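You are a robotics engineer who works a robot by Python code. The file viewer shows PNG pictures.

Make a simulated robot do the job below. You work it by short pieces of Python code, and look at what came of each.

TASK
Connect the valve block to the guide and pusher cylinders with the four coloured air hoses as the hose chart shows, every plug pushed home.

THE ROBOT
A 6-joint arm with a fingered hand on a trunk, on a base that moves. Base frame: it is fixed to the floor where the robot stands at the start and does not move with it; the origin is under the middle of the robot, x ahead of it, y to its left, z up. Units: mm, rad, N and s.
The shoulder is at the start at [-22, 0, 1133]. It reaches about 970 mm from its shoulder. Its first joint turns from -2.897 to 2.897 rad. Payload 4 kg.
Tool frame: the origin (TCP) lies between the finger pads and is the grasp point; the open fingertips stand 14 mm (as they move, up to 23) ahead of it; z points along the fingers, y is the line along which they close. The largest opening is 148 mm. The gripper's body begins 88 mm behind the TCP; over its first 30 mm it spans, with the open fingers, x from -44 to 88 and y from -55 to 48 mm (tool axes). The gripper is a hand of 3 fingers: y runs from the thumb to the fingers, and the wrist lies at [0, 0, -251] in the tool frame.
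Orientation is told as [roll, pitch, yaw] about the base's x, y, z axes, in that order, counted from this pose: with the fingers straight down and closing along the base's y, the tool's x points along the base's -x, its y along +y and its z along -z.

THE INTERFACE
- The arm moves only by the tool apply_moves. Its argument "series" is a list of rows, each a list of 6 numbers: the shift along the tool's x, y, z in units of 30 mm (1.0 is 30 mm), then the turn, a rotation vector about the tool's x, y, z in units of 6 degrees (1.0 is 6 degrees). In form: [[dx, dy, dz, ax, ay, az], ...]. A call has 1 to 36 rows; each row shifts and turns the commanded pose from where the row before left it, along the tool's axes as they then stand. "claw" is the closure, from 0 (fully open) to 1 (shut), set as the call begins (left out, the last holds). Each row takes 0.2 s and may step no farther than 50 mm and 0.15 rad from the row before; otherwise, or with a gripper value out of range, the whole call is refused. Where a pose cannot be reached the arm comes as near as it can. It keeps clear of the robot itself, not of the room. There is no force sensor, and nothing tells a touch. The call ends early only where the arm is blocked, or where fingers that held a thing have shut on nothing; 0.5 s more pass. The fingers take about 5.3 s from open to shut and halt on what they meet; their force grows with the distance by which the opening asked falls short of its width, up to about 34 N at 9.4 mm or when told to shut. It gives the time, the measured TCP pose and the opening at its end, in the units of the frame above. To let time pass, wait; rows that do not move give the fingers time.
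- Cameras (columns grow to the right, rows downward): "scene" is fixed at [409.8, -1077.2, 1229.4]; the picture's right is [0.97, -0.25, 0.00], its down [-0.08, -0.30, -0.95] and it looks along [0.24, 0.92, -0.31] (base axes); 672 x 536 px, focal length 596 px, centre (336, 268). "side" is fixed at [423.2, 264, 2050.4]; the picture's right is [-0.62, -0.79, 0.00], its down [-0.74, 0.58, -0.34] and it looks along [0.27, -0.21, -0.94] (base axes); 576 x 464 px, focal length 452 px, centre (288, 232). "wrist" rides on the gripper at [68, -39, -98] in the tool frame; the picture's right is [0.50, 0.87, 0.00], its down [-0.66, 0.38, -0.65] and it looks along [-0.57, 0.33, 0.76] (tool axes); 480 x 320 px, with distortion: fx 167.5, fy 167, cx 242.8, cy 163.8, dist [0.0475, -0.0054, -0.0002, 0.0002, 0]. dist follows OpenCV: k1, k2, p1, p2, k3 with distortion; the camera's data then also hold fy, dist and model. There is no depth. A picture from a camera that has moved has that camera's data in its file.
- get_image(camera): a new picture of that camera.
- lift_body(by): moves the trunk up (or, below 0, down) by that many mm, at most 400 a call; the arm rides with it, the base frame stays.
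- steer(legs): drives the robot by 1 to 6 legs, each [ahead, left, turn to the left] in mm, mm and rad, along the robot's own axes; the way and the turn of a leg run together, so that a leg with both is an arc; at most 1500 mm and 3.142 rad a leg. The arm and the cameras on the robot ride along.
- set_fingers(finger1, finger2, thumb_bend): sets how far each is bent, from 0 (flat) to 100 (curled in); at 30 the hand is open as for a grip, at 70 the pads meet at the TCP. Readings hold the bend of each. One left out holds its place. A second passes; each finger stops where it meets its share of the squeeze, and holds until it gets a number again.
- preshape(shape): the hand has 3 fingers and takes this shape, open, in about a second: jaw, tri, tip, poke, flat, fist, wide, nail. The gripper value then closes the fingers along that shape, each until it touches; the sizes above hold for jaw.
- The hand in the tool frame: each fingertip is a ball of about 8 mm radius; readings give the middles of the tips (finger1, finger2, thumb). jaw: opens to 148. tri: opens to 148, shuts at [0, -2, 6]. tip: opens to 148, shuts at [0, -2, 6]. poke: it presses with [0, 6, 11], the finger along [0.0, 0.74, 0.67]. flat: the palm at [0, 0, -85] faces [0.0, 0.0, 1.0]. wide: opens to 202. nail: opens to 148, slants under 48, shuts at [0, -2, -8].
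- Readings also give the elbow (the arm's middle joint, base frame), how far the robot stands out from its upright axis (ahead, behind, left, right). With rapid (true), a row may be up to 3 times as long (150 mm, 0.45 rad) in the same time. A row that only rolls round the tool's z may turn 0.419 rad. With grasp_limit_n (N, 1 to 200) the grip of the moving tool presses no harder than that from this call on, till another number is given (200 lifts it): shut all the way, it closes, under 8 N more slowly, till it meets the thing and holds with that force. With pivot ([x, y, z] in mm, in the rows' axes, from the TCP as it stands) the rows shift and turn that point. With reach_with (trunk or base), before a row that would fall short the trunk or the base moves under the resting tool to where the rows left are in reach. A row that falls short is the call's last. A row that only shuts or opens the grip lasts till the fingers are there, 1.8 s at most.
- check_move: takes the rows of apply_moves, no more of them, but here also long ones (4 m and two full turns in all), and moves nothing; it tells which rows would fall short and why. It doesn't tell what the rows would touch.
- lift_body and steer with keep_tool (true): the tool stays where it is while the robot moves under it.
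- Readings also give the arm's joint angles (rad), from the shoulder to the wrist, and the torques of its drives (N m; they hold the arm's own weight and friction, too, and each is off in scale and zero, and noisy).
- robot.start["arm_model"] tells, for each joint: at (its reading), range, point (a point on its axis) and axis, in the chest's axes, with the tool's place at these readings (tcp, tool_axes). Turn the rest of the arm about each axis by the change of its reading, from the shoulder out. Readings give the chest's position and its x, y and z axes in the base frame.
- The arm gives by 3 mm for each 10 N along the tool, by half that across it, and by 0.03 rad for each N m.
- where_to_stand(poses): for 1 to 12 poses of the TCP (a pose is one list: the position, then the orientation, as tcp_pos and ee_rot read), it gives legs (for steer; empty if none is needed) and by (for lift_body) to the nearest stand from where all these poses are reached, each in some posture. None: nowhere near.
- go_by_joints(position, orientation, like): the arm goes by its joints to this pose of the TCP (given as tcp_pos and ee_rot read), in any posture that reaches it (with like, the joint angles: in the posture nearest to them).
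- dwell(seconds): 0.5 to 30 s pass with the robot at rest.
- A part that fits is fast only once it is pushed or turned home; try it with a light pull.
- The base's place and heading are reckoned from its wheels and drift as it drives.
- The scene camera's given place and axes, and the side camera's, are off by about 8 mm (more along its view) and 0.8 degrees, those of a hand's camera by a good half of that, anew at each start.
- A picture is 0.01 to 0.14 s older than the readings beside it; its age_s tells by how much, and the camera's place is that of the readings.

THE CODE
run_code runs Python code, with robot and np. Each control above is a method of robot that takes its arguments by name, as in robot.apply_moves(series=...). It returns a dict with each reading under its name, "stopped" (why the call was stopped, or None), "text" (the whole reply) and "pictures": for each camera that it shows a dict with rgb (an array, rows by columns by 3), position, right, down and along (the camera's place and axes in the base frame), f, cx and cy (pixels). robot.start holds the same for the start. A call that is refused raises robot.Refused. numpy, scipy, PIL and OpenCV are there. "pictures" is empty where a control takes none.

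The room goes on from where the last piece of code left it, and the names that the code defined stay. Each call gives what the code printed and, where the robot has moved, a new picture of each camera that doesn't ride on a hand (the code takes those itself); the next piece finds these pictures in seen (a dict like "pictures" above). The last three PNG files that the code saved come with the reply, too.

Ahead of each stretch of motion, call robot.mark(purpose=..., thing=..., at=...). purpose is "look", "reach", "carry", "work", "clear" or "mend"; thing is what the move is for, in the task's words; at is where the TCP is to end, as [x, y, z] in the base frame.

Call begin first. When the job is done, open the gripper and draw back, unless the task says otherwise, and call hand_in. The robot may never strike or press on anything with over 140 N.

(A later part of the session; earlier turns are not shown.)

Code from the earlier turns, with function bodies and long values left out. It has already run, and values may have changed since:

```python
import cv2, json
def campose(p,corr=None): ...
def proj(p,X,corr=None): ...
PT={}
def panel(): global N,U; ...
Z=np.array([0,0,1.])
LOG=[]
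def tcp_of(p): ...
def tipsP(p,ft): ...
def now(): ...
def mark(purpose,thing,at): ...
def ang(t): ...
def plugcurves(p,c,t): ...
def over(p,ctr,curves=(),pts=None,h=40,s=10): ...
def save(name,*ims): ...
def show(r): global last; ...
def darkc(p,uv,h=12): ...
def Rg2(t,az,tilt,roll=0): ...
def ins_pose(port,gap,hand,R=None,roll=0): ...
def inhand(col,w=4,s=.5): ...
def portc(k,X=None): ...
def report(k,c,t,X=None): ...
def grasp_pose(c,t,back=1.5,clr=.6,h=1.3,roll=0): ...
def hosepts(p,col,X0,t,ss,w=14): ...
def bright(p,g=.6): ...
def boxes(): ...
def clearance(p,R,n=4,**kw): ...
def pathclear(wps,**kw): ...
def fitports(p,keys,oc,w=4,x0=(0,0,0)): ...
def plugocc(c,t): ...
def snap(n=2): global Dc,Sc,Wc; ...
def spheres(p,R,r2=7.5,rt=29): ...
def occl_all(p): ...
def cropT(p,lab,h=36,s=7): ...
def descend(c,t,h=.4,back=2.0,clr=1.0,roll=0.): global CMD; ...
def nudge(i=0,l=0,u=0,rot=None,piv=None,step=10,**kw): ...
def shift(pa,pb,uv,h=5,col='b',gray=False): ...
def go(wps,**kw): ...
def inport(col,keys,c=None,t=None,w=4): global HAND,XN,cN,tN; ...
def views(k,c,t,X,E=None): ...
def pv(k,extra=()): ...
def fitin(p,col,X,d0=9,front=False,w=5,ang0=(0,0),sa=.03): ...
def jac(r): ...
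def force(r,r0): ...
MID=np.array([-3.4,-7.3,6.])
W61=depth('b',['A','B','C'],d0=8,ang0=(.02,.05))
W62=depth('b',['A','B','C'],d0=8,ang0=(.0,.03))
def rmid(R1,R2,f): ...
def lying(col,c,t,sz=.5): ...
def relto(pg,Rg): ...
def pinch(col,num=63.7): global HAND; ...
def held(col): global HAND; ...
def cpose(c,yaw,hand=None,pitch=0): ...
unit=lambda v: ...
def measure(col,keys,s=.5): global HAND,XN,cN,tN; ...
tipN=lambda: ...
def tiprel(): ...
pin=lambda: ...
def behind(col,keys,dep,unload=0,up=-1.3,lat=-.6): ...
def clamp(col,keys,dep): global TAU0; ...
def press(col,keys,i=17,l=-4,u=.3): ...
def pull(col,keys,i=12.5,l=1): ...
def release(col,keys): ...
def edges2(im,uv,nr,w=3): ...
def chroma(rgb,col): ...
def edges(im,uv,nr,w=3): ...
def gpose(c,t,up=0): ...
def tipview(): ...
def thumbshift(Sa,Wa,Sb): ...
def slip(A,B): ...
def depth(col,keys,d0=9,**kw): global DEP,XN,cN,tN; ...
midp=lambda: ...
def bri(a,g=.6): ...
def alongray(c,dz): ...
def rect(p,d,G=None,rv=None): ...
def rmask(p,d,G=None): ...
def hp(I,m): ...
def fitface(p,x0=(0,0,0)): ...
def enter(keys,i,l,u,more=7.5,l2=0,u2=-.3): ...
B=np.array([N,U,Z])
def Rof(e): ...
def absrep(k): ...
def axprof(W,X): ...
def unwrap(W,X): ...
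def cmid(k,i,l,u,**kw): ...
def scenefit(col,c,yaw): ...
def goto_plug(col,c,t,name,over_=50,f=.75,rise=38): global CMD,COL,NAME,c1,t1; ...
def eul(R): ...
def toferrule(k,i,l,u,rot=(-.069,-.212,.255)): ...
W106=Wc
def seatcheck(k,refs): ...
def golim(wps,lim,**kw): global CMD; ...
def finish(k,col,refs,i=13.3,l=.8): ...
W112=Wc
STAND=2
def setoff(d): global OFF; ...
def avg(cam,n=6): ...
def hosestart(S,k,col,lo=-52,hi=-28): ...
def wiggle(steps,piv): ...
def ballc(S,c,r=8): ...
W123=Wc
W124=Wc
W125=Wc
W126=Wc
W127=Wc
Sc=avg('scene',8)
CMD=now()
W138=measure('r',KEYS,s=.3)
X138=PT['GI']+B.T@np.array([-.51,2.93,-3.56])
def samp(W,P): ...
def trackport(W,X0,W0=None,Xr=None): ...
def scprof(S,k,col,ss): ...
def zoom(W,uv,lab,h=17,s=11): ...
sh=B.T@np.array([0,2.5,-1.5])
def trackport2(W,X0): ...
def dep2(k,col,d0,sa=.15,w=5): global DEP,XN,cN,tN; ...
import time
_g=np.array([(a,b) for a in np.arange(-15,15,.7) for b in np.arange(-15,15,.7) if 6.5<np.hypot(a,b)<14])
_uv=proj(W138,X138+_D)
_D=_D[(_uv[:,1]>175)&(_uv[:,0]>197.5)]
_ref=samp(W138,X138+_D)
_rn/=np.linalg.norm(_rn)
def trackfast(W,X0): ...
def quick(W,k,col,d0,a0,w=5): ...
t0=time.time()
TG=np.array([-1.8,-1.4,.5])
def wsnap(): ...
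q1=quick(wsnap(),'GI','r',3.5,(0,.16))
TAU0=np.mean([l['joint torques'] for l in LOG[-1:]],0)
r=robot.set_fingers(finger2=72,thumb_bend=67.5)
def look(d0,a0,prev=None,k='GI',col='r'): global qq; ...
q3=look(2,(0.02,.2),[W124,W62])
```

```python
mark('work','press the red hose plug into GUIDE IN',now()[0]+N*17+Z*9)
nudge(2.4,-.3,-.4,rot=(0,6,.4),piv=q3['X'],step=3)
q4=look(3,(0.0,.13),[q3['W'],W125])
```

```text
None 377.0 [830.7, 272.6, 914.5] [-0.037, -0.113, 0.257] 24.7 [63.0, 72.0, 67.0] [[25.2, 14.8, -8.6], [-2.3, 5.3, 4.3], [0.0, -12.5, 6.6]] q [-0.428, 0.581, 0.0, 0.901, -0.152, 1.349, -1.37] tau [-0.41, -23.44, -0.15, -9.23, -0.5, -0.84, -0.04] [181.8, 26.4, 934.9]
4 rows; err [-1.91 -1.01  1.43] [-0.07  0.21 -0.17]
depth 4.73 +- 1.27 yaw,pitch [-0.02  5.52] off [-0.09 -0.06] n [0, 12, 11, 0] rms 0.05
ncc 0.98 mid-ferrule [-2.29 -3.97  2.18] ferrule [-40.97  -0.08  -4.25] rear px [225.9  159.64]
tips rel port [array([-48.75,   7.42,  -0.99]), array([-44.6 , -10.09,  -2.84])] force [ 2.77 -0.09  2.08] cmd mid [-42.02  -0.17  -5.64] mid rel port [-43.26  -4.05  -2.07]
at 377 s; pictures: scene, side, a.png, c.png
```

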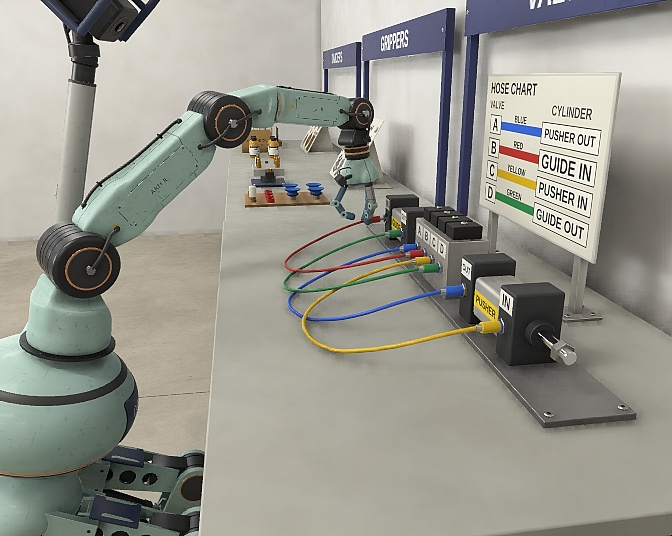

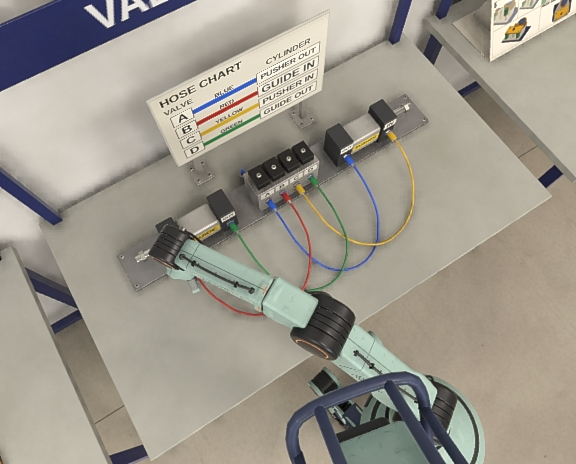

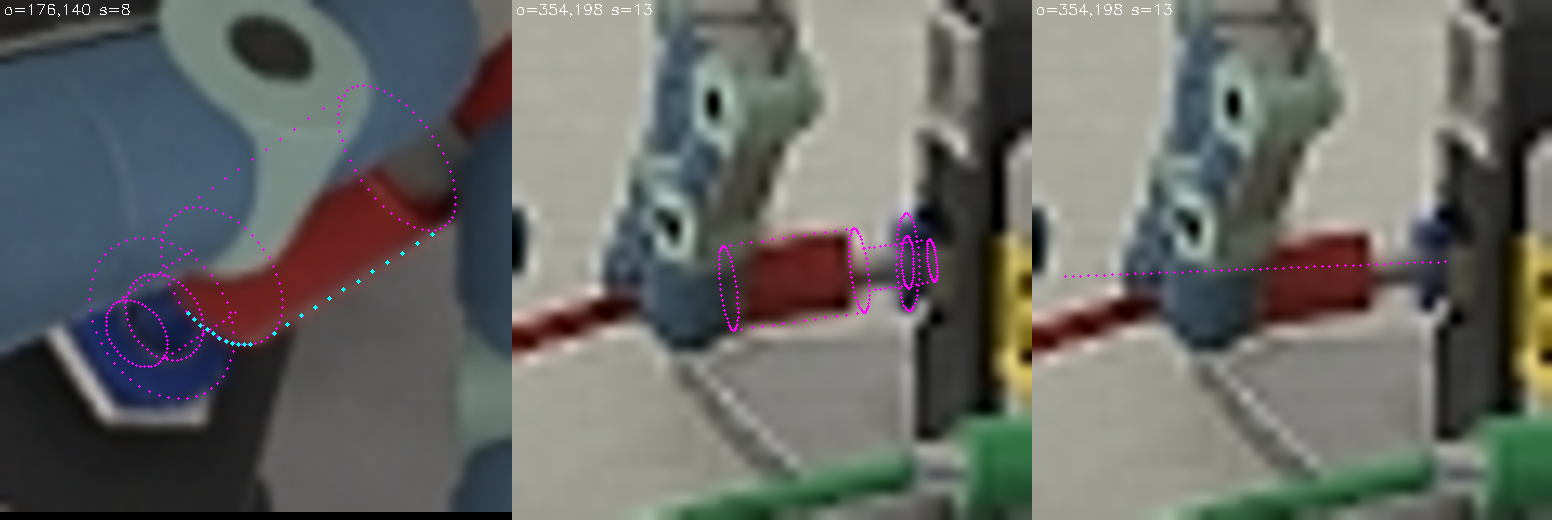

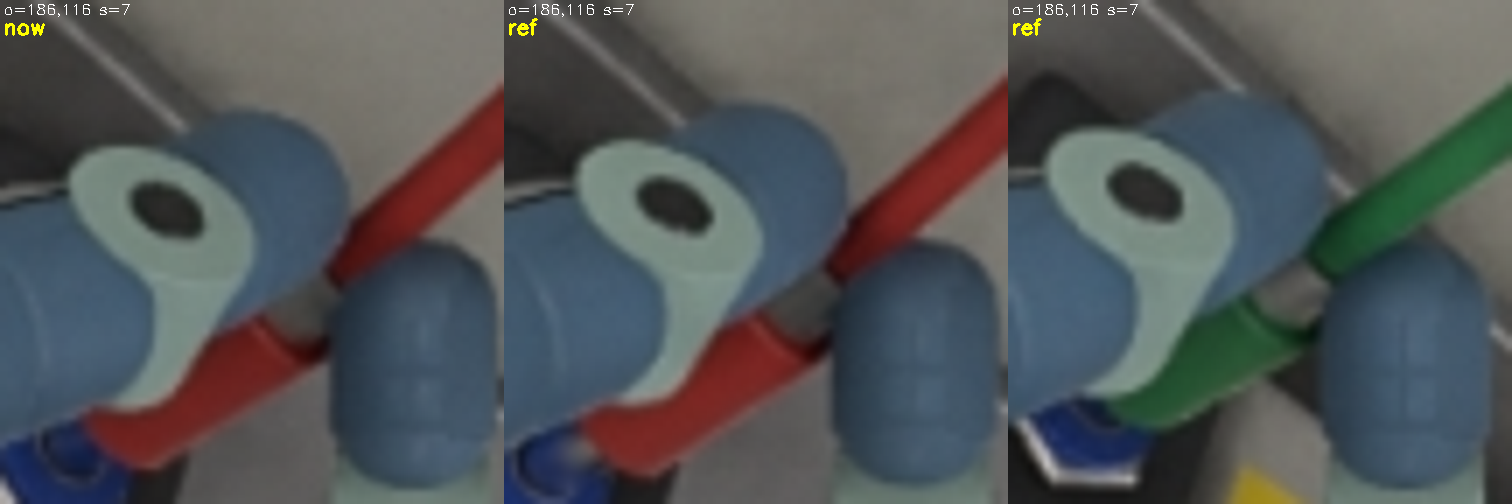

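```python
p,R=CMD; cl=clearance(p+N*17+Z*4-U*3,R,4); print(cl); assert cl[0][0]>5
nudge(1.6,-.5,3.2,step=4)
q5=look(5,(0.0,.02),[q4['W'],W125])
```

```text
[(9.3, 'F2dip', 'GI'), (11.9, 'F2pip', 'GIcap'), (15.4, 'F2dip', 'GIcap'), (16.4, 'Ttip', 'GI')]
None 377.8 [832.4, 272.3, 915.1] [-0.037, -0.111, 0.257] 24.7 [63.0, 72.0, 67.0] [[25.2, 14.8, -8.6], [-2.8, 5.8, 4.5], [0.0, -12.5, 6.6]] q [-0.426, 0.588, 0.0, 0.883, -0.152, 1.363, -1.374] tau [0.08, -23.35, -0.12, -9.75, -0.64, -1.17, -0.07] [181.8, 26.4, 934.9]
3 rows; err [-2.66  0.66  0.44] [-0.05  0.31 -0.01]
depth 4.76 +- 1.59 yaw,pitch [1.17 0.99] off [0.06 0.04] n [0, 12, 9, 0] rms 0.08
ncc 0.99 mid-ferrule [-0.99 -3.11  0.76] ferrule [-41.12  -0.83  -0.72] rear px [226.18 159.23]
tips rel port [array([-47.32,   8.15,   0.97]), array([-43.44, -10.  ,  -0.73])] force [4.29 0.08 2.25] cmd mid [-40.42  -0.67  -2.44] mid rel port [-42.12  -3.95   0.04]
at 378 s; pictures: scene, side, a.png, c.png
```

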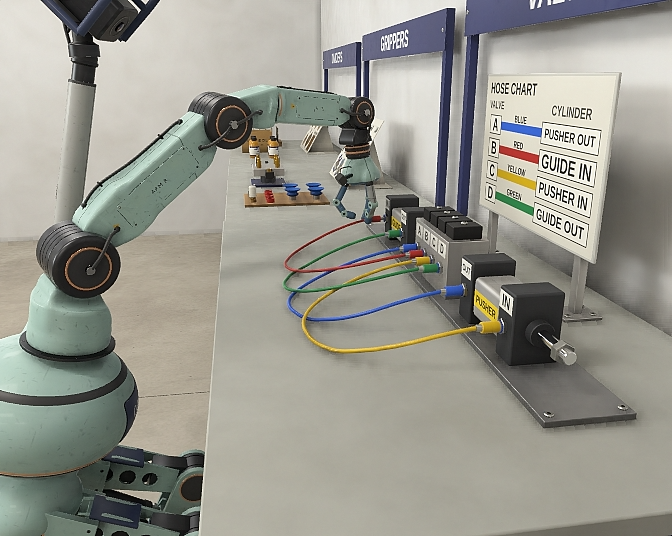

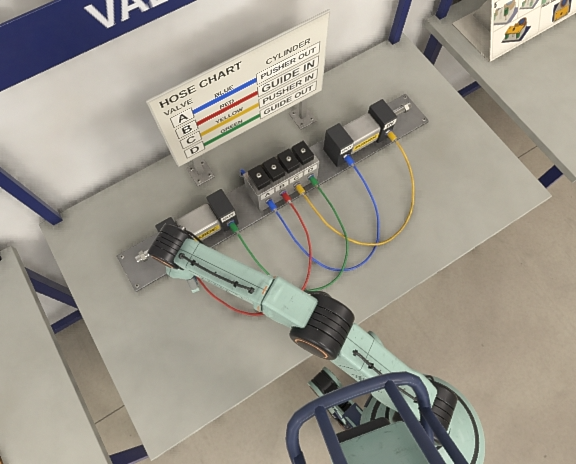

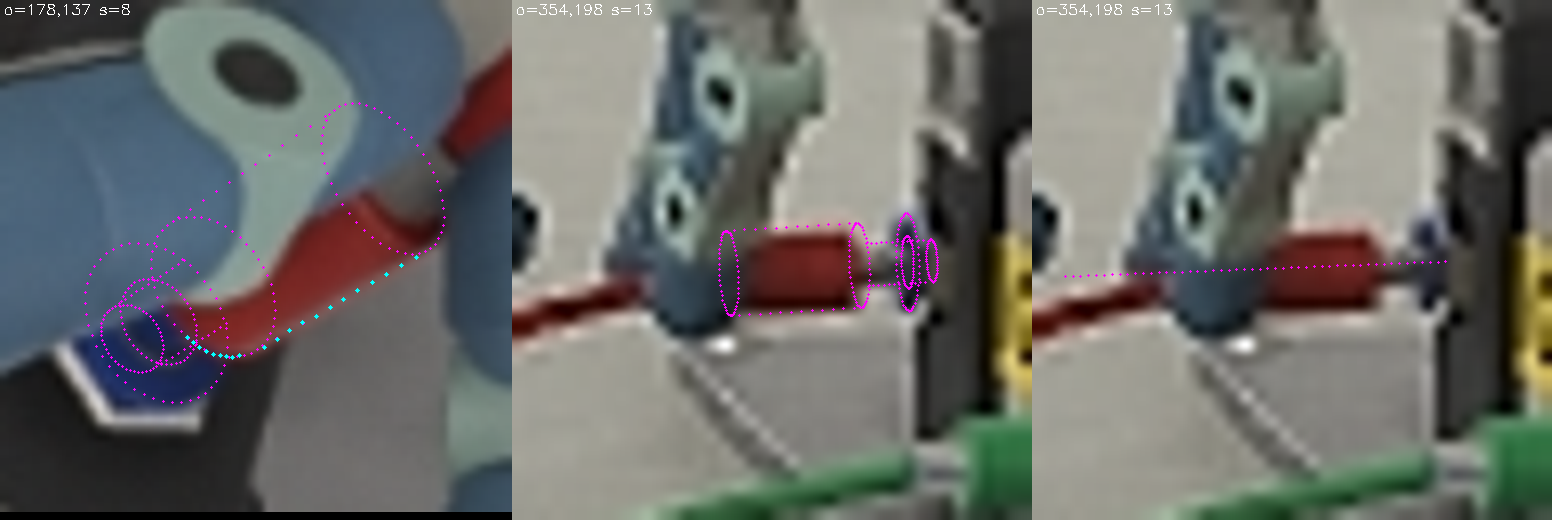

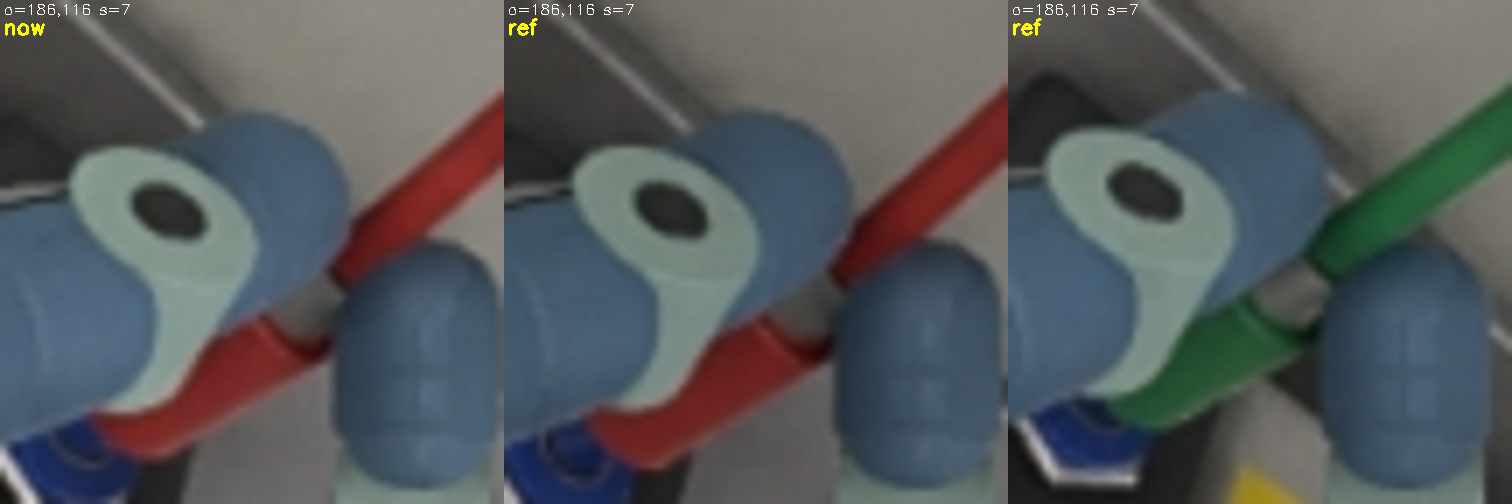

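```python
nudge(6.0,-.8,.3,step=4)
q6=look(9,(0.0,.02),[q5['W'],W126])
```

```text
None 379.0 [836.3, 271.4, 915.7] [-0.037, -0.111, 0.257] 24.0 [63.0, 72.0, 67.0] [[25.2, 14.8, -8.6], [-1.6, 5.5, 3.7], [0.1, -13.1, 4.6]] q [-0.421, 0.604, 0.0, 0.852, -0.148, 1.377, -1.381] tau [0.62, -23.69, -0.28, -10.1, -0.83, -1.58, -0.06] [181.2, 25.5, 936.2]
4 rows; err [-3.37  0.27 -0.36] [-0.07  0.21 -0.03]
depth 7.84 +- 1.68 yaw,pitch [ 3.86 -2.15] off [0.02 0.02] n [0, 12, 9, 0] rms 0.07
ncc 0.97 mid-ferrule [ 0.98 -1.57 -1.8 ] ferrule [-37.93  -2.8    1.59] rear px [226.45 159.14]
tips rel port [array([-43.27,   7.03,   1.38]), array([-38.4 , -11.02,   1.02])] force [6.06 0.17 2.34] cmd mid [-34.42  -1.47  -2.14] mid rel port [-36.95  -4.37  -0.21]
at 379 s; pictures: scene, side, a.png, c.png
```

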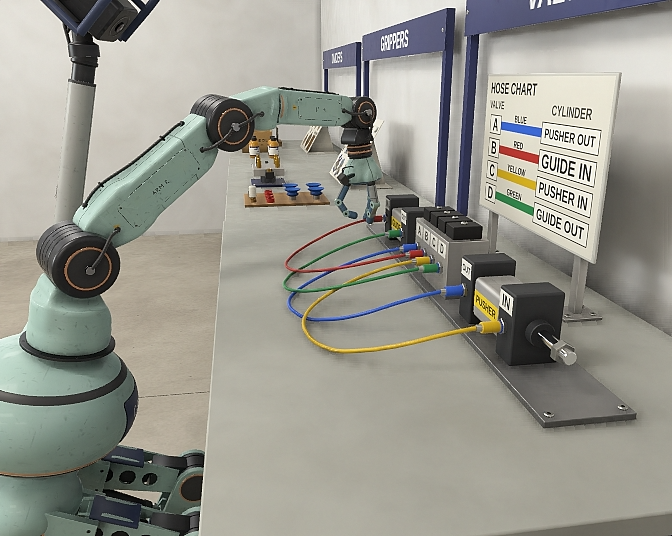

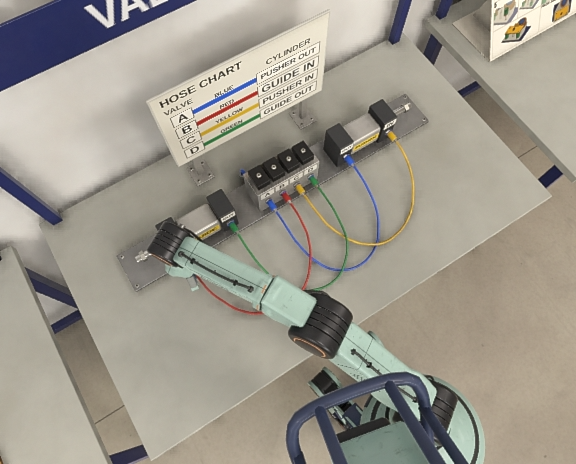

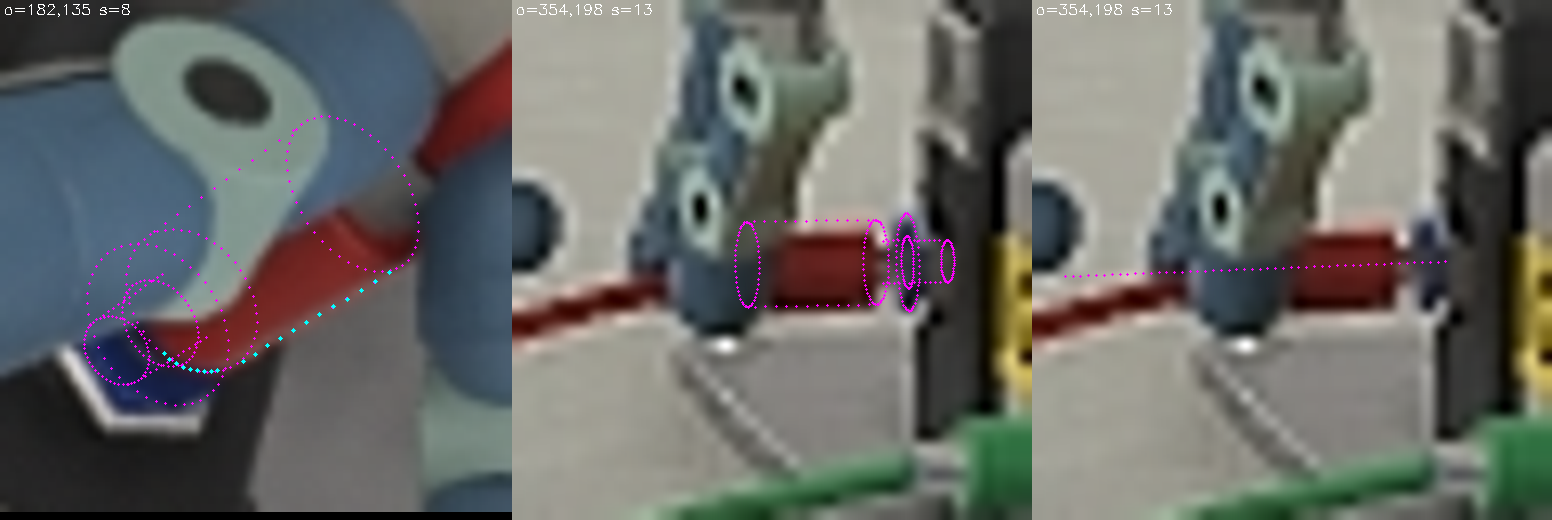

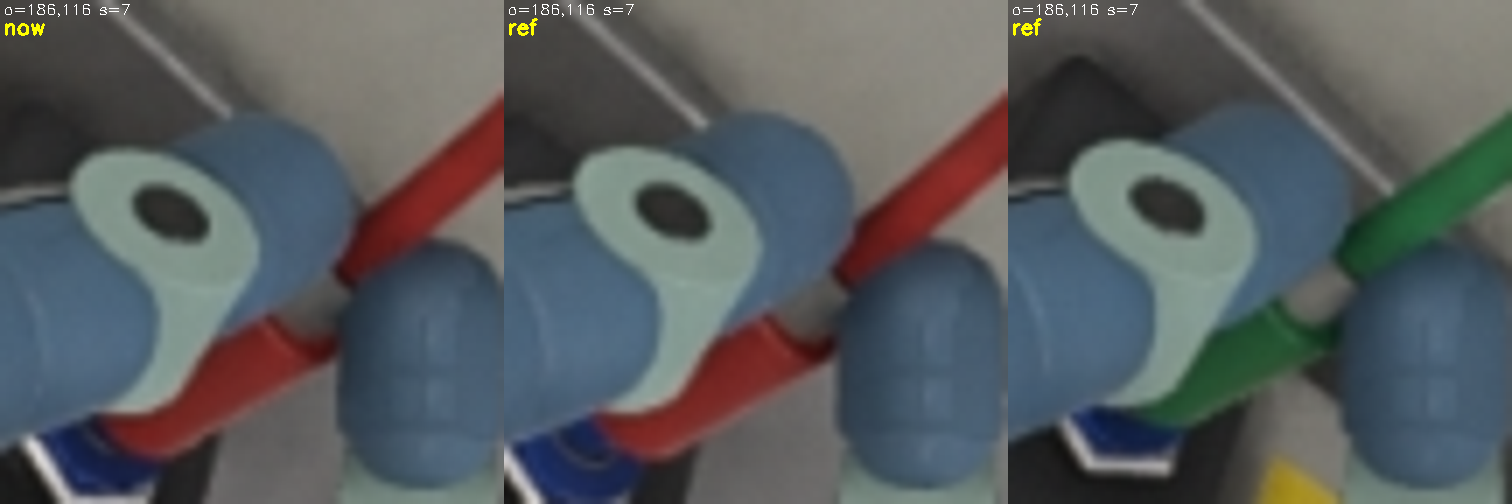

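```python
p,R=CMD; go([(p+N*5-U*.9,R),(p+N*13.3-U*2.0-Z*.2,R)],step=6,blend=2)
q7=look(14,(0.0,.0),[q6['W'],W127])
```

```text
None 380.1 [848.2, 270.3, 918.0] [-0.036, -0.111, 0.256] 28.6 [63.0, 73.0, 67.0] [[25.2, 14.8, -8.6], [0.7, 7.8, 2.6], [0.5, -16.5, 8.6]] q [-0.407, 0.654, 0.0, 0.75, -0.141, 1.424, -1.403] tau [2.85, -22.82, -0.08, -8.51, -1.62, -1.04, -0.04] [181.2, 25.9, 936.2]
5 rows; err [-1.85  1.44  2.03] [ 0.04  0.14 -0.1 ]
depth 11.99 +- 1.21 yaw,pitch [ 5.82 -1.3 ] off [0.02 0.1 ] n [0, 9, 10, 2] rms 0.11
ncc 0.94 mid-ferrule [10.29 -1.36 -0.51] ferrule [-33.69  -4.02   1.  ] rear px [235.92 152.55]
tips rel port [array([-32.77,   7.39,   2.85]), array([-23.61, -15.35,  -2.18])] force [ 5.86 -3.77 -0.11] cmd mid [-21.12  -3.47  -2.34] mid rel port [-23.4   -5.38   0.5 ]
at 380 s; pictures: scene, side, a.png, c.png
```

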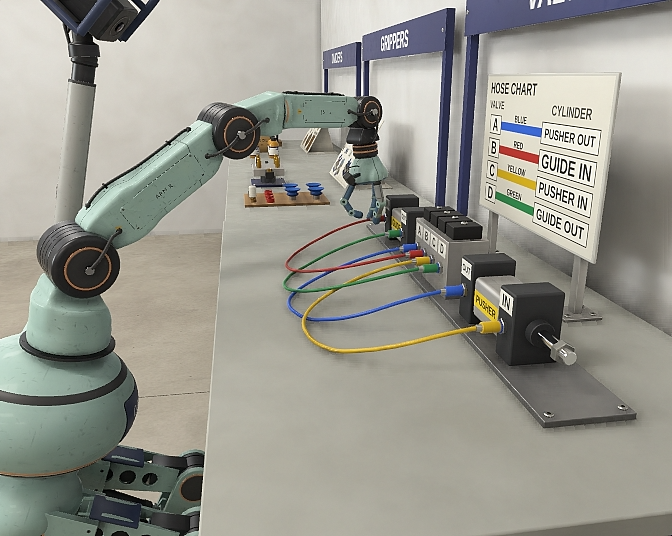

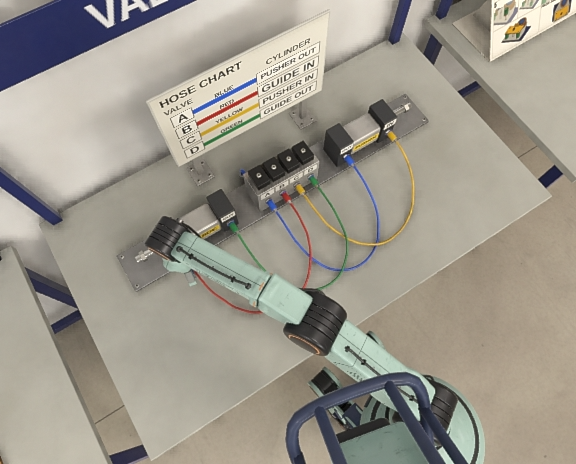

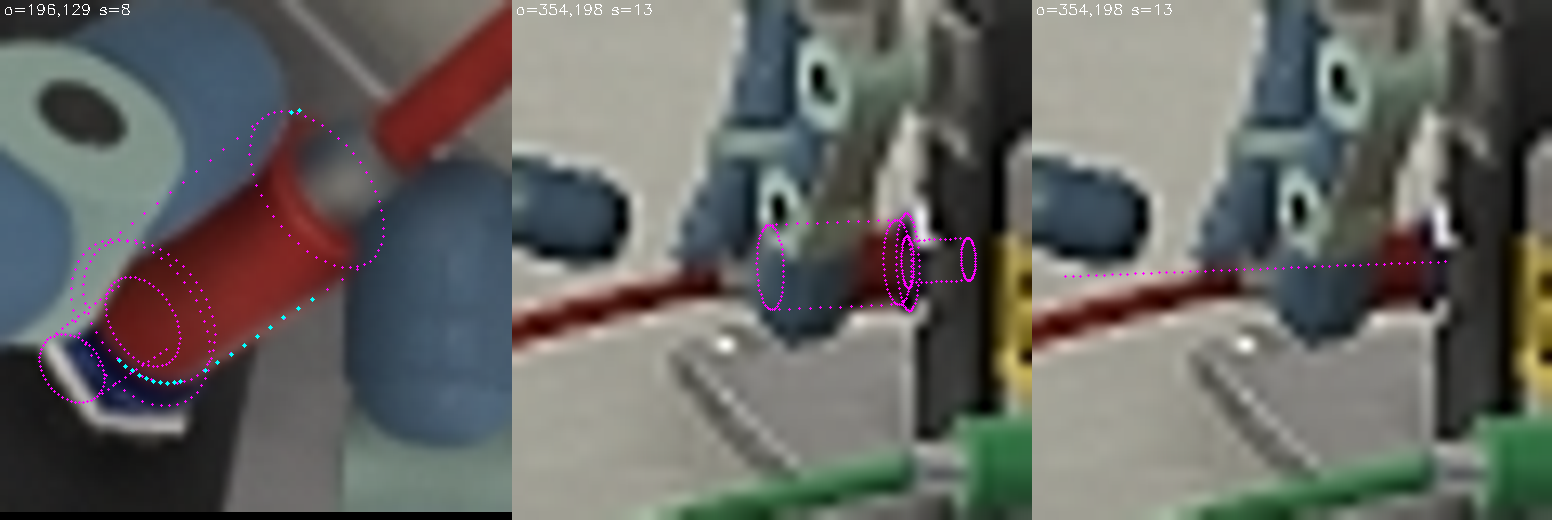

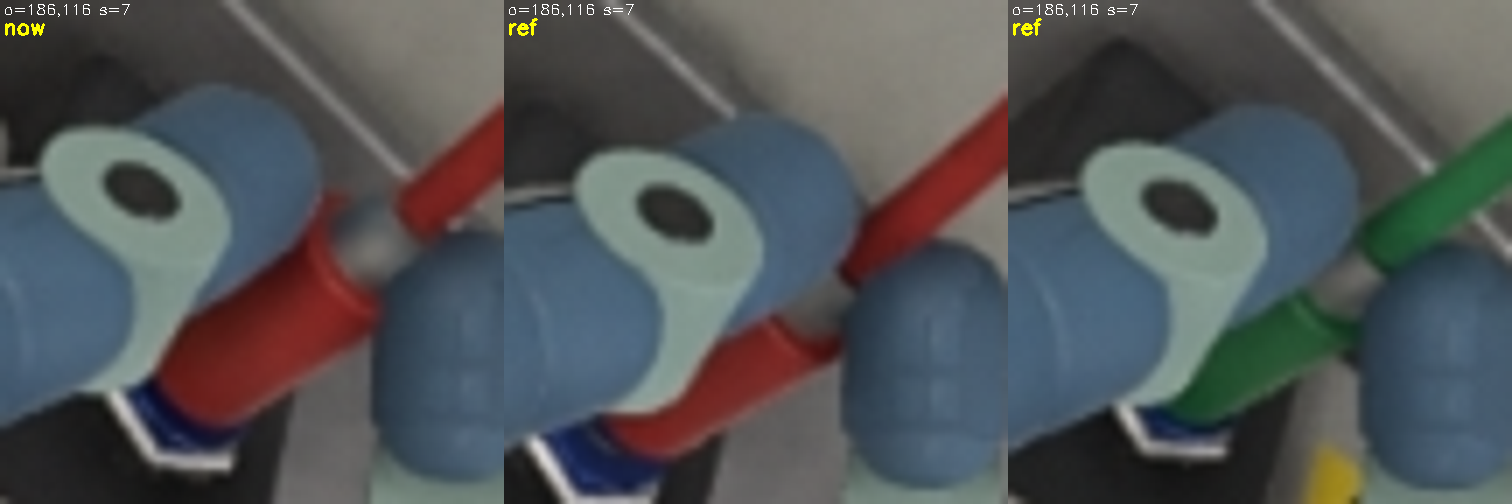

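```python
for nm,k,col,d in(('W106','PO','b',7),):
    pass
mark('mend','regrip the red hose plug at its ferrule',now()[0]-N*10)
show(robot.set_fingers(finger2=66.8,thumb_bend=59.5))
q1=quick(wsnap(),'GI','r',12,(0,.02))
TG=np.array([.4,-.6,1.3])
assert len(q1['E'])>20 and q1['sc']>.88 and 9<q1['d']<15.5
cm=B@(CMD[0]+CMD[1]@MID-PT['GI'])+TG-q1['rel']; print('cmd mid',cm)
toferrule('GI',*cm)
q2=look(12,(0,.02),[W106,W61]); print(hosestart(Sc,'GI','r'))
```

```text
None 381.5 [852.3, 267.3, 915.8] [-0.037, -0.114, 0.259] 38.1 [63.0, 62.0, 59.0] [[25.2, 14.8, -8.6], [-15.0, 14.8, 8.2], [0.2, -29.9, 7.5]] q [-0.405, 0.656, 0.0, 0.75, -0.145, 1.419, -1.405] tau [-1.42, -24.31, -0.3, -7.57, -0.08, -0.19, 0.03] [180.7, 25.6, 935.0]
depth 11.41 +- 0.40 yaw,pitch [ 3.15 -0.59] off [-0.39  0.83] n [12, 12, 24, 8] rms 0.16
ncc 0.93 mid-ferrule [12.35 -4.95 -0.88] ferrule [-34.43  -2.6    1.24] rear px [240.98 154.54]
cmd mid [-33.06   0.88  -0.16]
None 382.6 [841.4, 273.8, 917.4] [-0.067, -0.213, 0.249] 36.4 [63.0, 69.0, 59.0] [[25.2, 14.8, -8.6], [-8.8, 5.8, 3.1], [0.6, -27.9, 6.1]] q [-0.442, 0.532, 0.0, 0.993, -0.213, 1.223, -1.323] tau [-0.9, -21.96, -0.26, -8.14, -0.18, -0.08, 0.01] [180.8, 25.7, 935.0]
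3 rows; err [ 0.53 -0.61  1.68] [-0.01  0.18 -0.13]
depth 12.21 +- 0.60 yaw,pitch [2.83 0.31] off [-0.36  0.37] n [9, 12, 16, 5] rms 0.22
ncc 0.97 mid-ferrule [1.12 0.02 2.76] ferrule [-33.64  -2.33   0.16] rear px [226.34 153.22]
tips rel port [array([-32.45,  11.83,   5.98]), array([-29.47, -23.06,   3.4 ])] force [-0.27 -0.54  0.7 ] cmd mid [-33.06   0.88  -0.16] mid rel port [-32.51  -2.31   2.92]
(-34.6, -35.2)
at 383 s; pictures: scene, side, a.png, c.png
```

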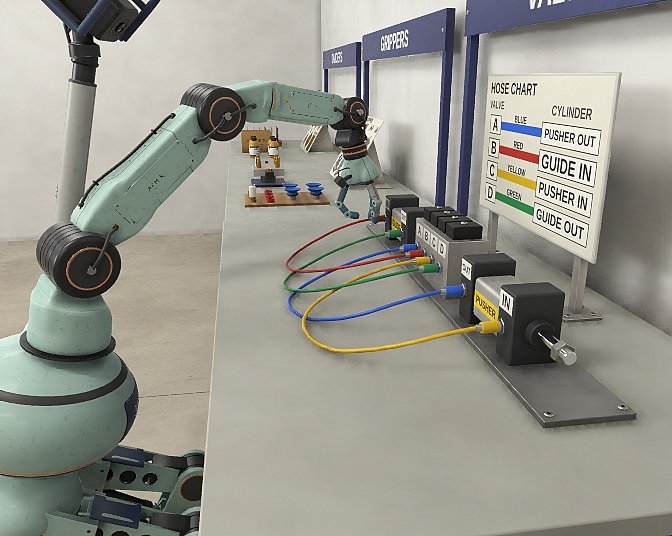

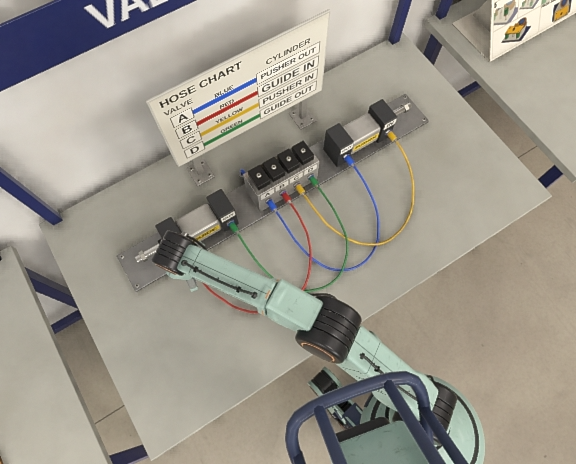

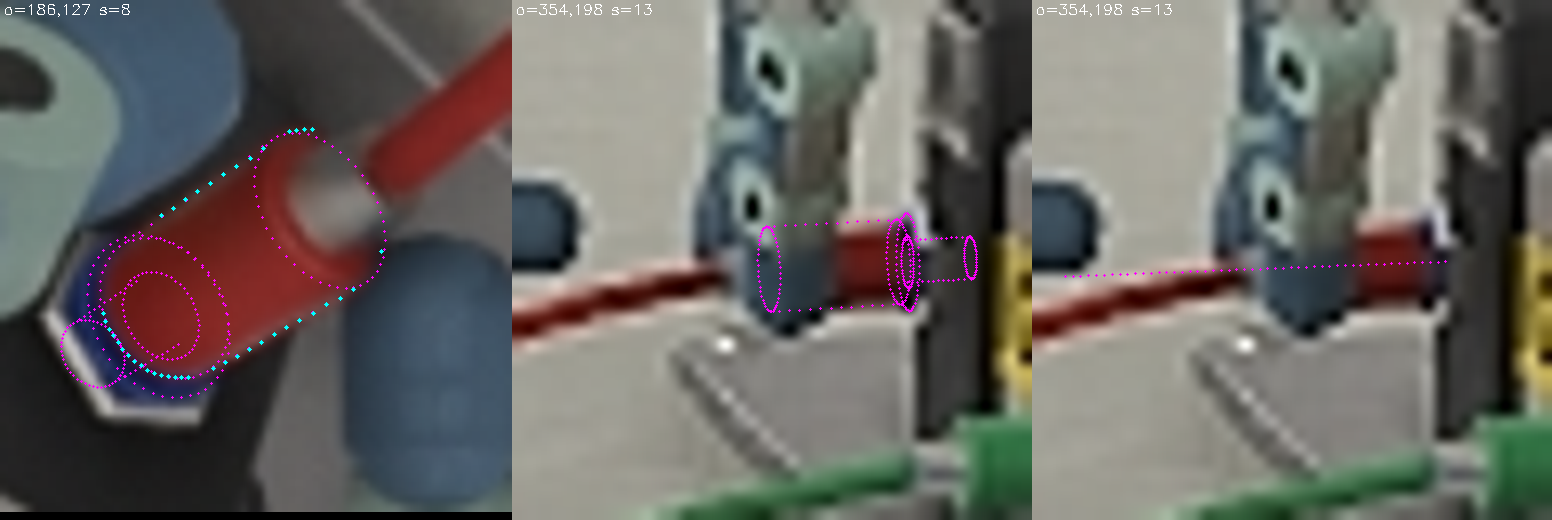

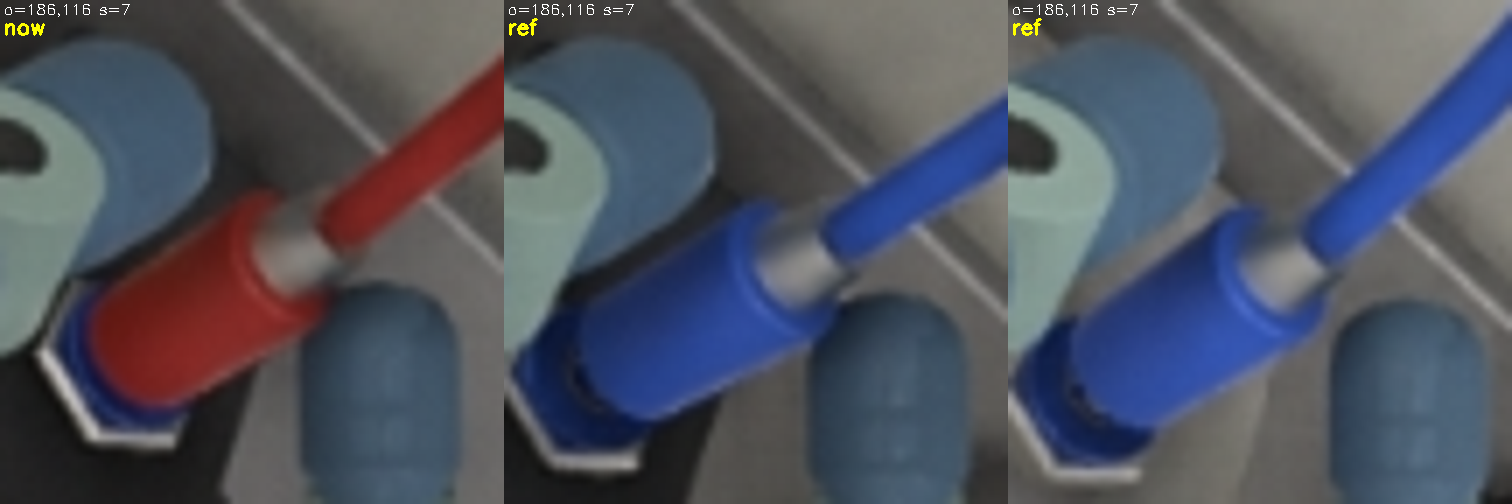

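```python
nudge(-.6,-.3,-1.3)
q2=quick(wsnap(),'GI','r',12,(0,.02))
ok=abs(q2['rel']-np.array([.2,-.5,1.6])).max()<1.5
print(ok)
if ok:
    TAU0=np.mean([l['joint torques'] for l in LOG[-2:]],0)
    r=robot.set_fingers(finger2=72,thumb_bend=67); show(r); print('force',force(r,TAU0),'d',np.linalg.norm(np.subtract(*r['fingertips'][1:])))
    q3=look(12,(0,.02),[q2['W'],W62])
```

```text
None 383.3 [839.0, 271.4, 916.7] [-0.067, -0.213, 0.247] 36.4 [63.0, 66.0, 59.0] [[25.2, 14.8, -8.6], [-12.4, 8.8, 5.7], [0.6, -27.9, 6.1]] q [-0.44, 0.527, 0.0, 1.005, -0.213, 1.215, -1.321] tau [-1.53, -21.59, -0.27, -7.99, -0.13, -0.17, 0.06] [180.7, 25.6, 935.0]
1 rows; err [ 0.5  -0.82  1.03] [ 0.12  0.23 -0.15]
depth 12.38 +- 0.56 yaw,pitch [1.21 2.27] off [-0.95  0.99] n [10, 12, 19, 8] rms 0.14
ncc 0.95 mid-ferrule [ 0.51 -1.73  1.28] ferrule [-33.48  -1.79  -0.58] rear px [226.74 156.38]
True
None 384.6 [839.3, 271.2, 916.8] [-0.067, -0.211, 0.247] 26.6 [63.0, 71.0, 68.0] [[25.2, 14.8, -8.6], [-6.0, 5.7, 5.0], [0.3, -15.5, 7.3]] q [-0.44, 0.529, 0.0, 1.004, -0.213, 1.216, -1.321] tau [-2.12, -21.79, -0.19, -7.42, 0.27, -0.09, 0.01] [180.8, 25.5, 935.0]
force [-1.12  1.27 -0.75] d 22.235557110178284
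depth 12.47 +- 1.91 yaw,pitch [2.43 0.38] off [0.06 0.05] n [0, 12, 4, 0] rms 0.05
ncc 0.94 mid-ferrule [ 0.57 -1.54  1.06] ferrule [-33.4   -1.62  -0.22] rear px [226.74 156.31]
tips rel port [array([-34.87,   9.96,   1.49]), array([-33.29, -12.11,  -0.65])] force [-1.12  1.27 -0.75] cmd mid [-33.66   0.58  -1.46] mid rel port [-32.83  -3.16   0.84]
at 385 s; pictures: scene, side, a.png, c.png
```

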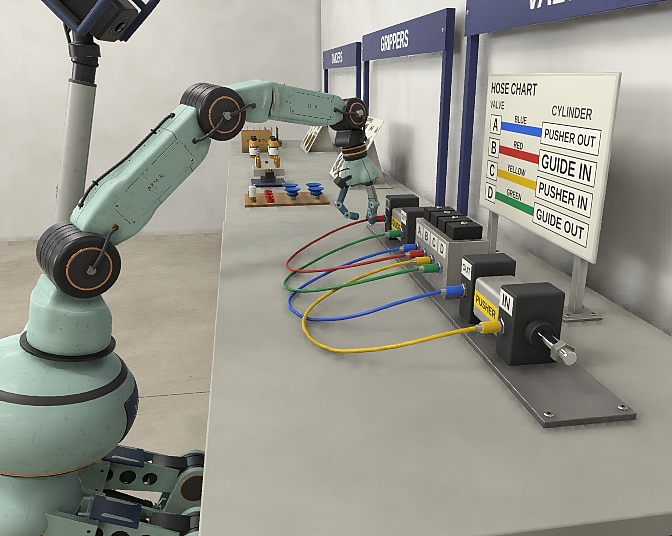

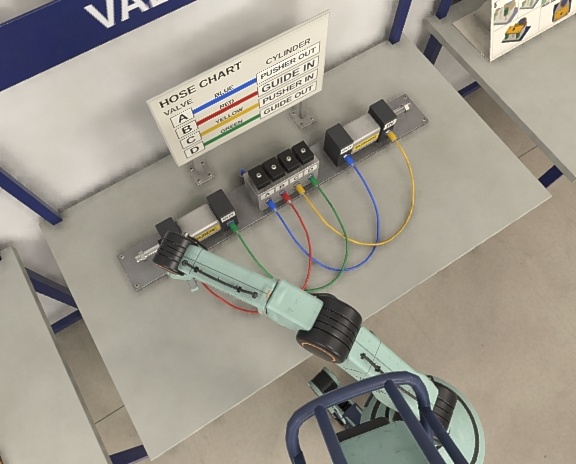

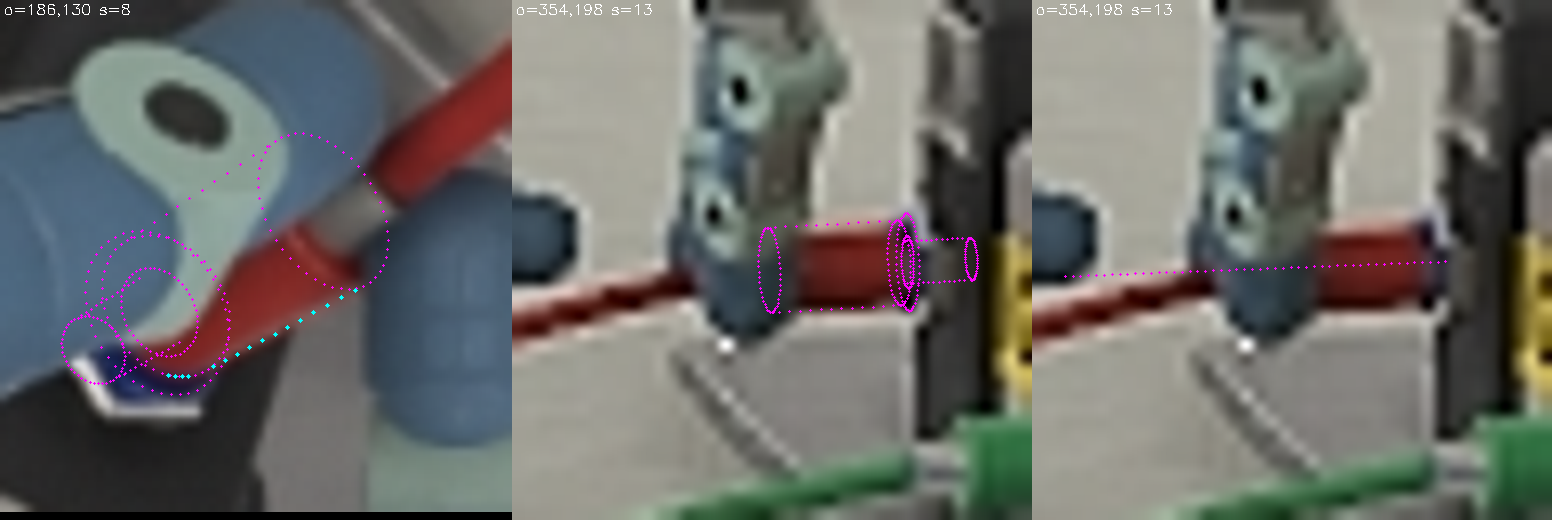

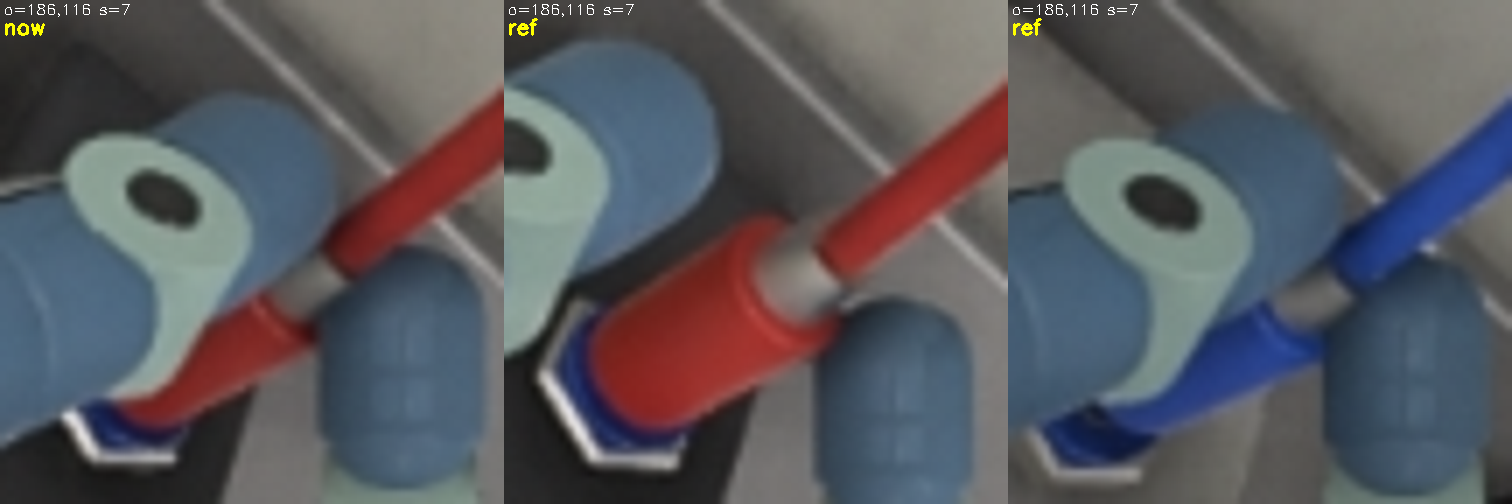

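```python
mark('work','press the red hose plug home in GUIDE IN',now()[0]+N*5)
p,R=CMD; go([(p+N*6-U*1.0,R),(p+N*12.0-U*2.1,R)],step=6,blend=2)
q4=look(14,(0,.02),[q3['W'],W127])
```

```text
None 385.8 [845.5, 272.1, 915.7] [-0.066, -0.204, 0.244] 26.3 [63.0, 71.0, 66.0] [[25.2, 14.8, -8.6], [-3.3, 5.4, 4.2], [-0.5, -14.9, 5.7]] q [-0.431, 0.553, 0.0, 0.958, -0.206, 1.243, -1.33] tau [3.2, -24.52, -0.27, -12.94, -2.61, -3.51, -0.16] [179.6, 26.5, 935.5]
4 rows; err [-6.73  0.11  0.29] [-0.05  0.6  -0.42]
depth 14.60 +- 1.72 yaw,pitch [3.16 0.36] off [0.1  0.07] n [0, 11, 5, 0] rms 0.06
ncc 0.91 mid-ferrule [ 2.95 -2.15  0.93] ferrule [-31.24  -2.03  -0.17] rear px [229.53 155.86]
tips rel port [array([-32.84,   7.78,   1.64]), array([-28.59, -12.31,   0.98])] force [16.43 -1.02  3.04] cmd mid [-21.66  -1.52  -1.46] mid rel port [-28.29  -4.18   0.75]
at 386 s; pictures: scene, side, a.png, c.png
```

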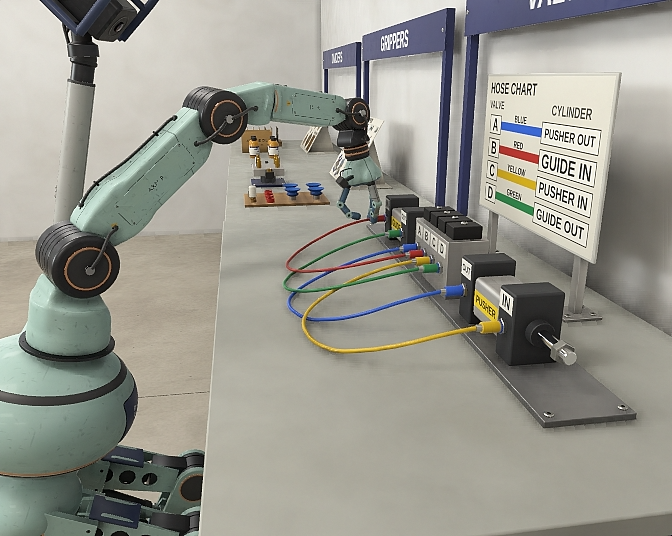

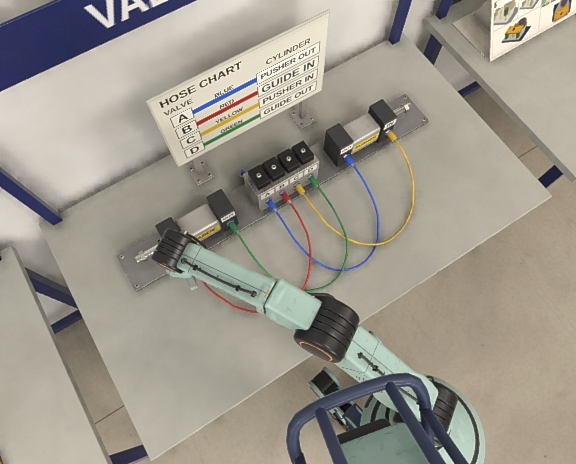

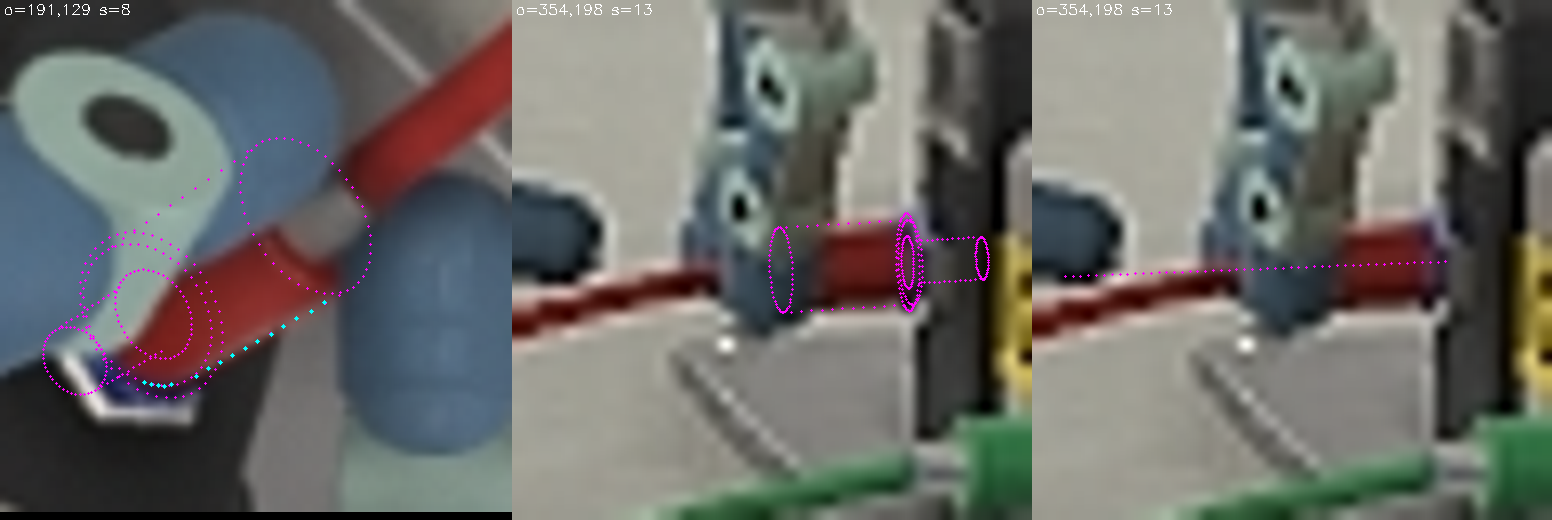

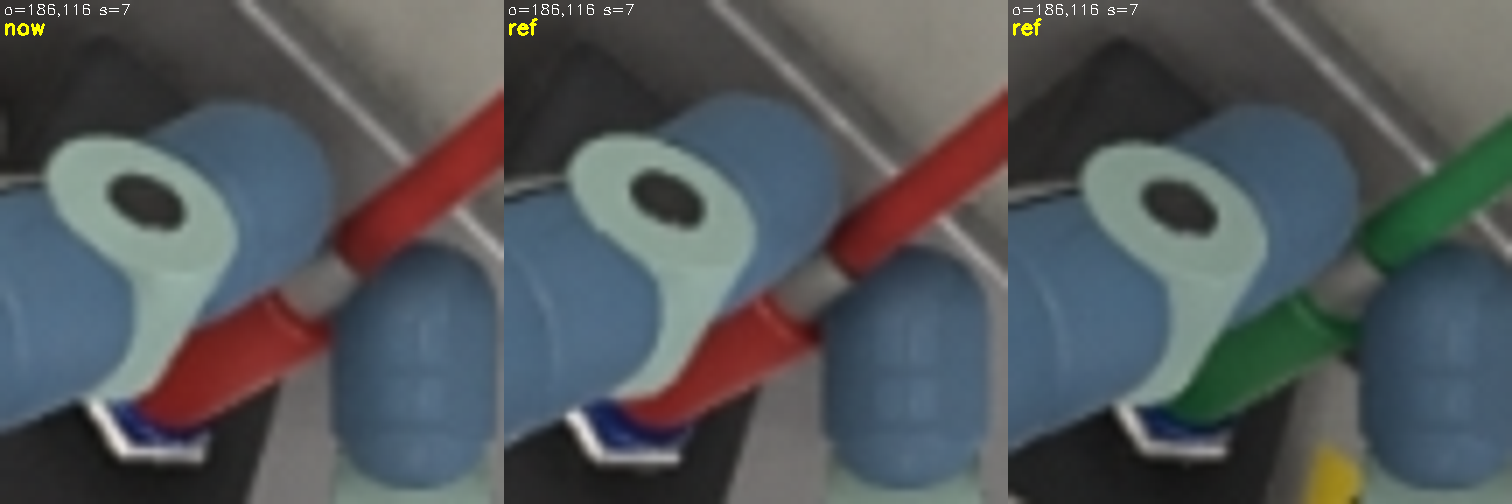

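```python
nudge(1.5,.2,0,step=6)
q5=look(14,(0,.02),[q4['W'],W127])
```

```text
None 386.2 [845.8, 272.0, 915.9] [-0.066, -0.202, 0.243] 26.4 [63.0, 72.0, 66.0] [[25.2, 14.8, -8.6], [-2.9, 4.7, 4.4], [-0.5, -14.9, 5.7]] q [-0.431, 0.557, 0.0, 0.953, -0.206, 1.246, -1.33] tau [4.84, -24.21, -0.31, -14.04, -3.01, -4.44, -0.32] [179.4, 26.5, 935.5]
1 rows; err [-7.96 -0.02  0.41] [-0.03  0.67 -0.51]
depth 14.63 +- 1.72 yaw,pitch [3.38 0.27] off [0.1  0.07] n [0, 10, 5, 0] rms 0.06
ncc 0.92 mid-ferrule [ 3.14 -1.98  0.98] ferrule [-31.21  -2.17  -0.11] rear px [229.6  155.59]
tips rel port [array([-32.71,   7.02,   1.53]), array([-28.38, -12.29,   1.09])] force [20.84 -0.6   2.7 ] cmd mid [-20.16  -1.32  -1.46] mid rel port [-28.07  -4.15   0.87]
at 386 s; pictures: scene, side, a.png, c.png
```

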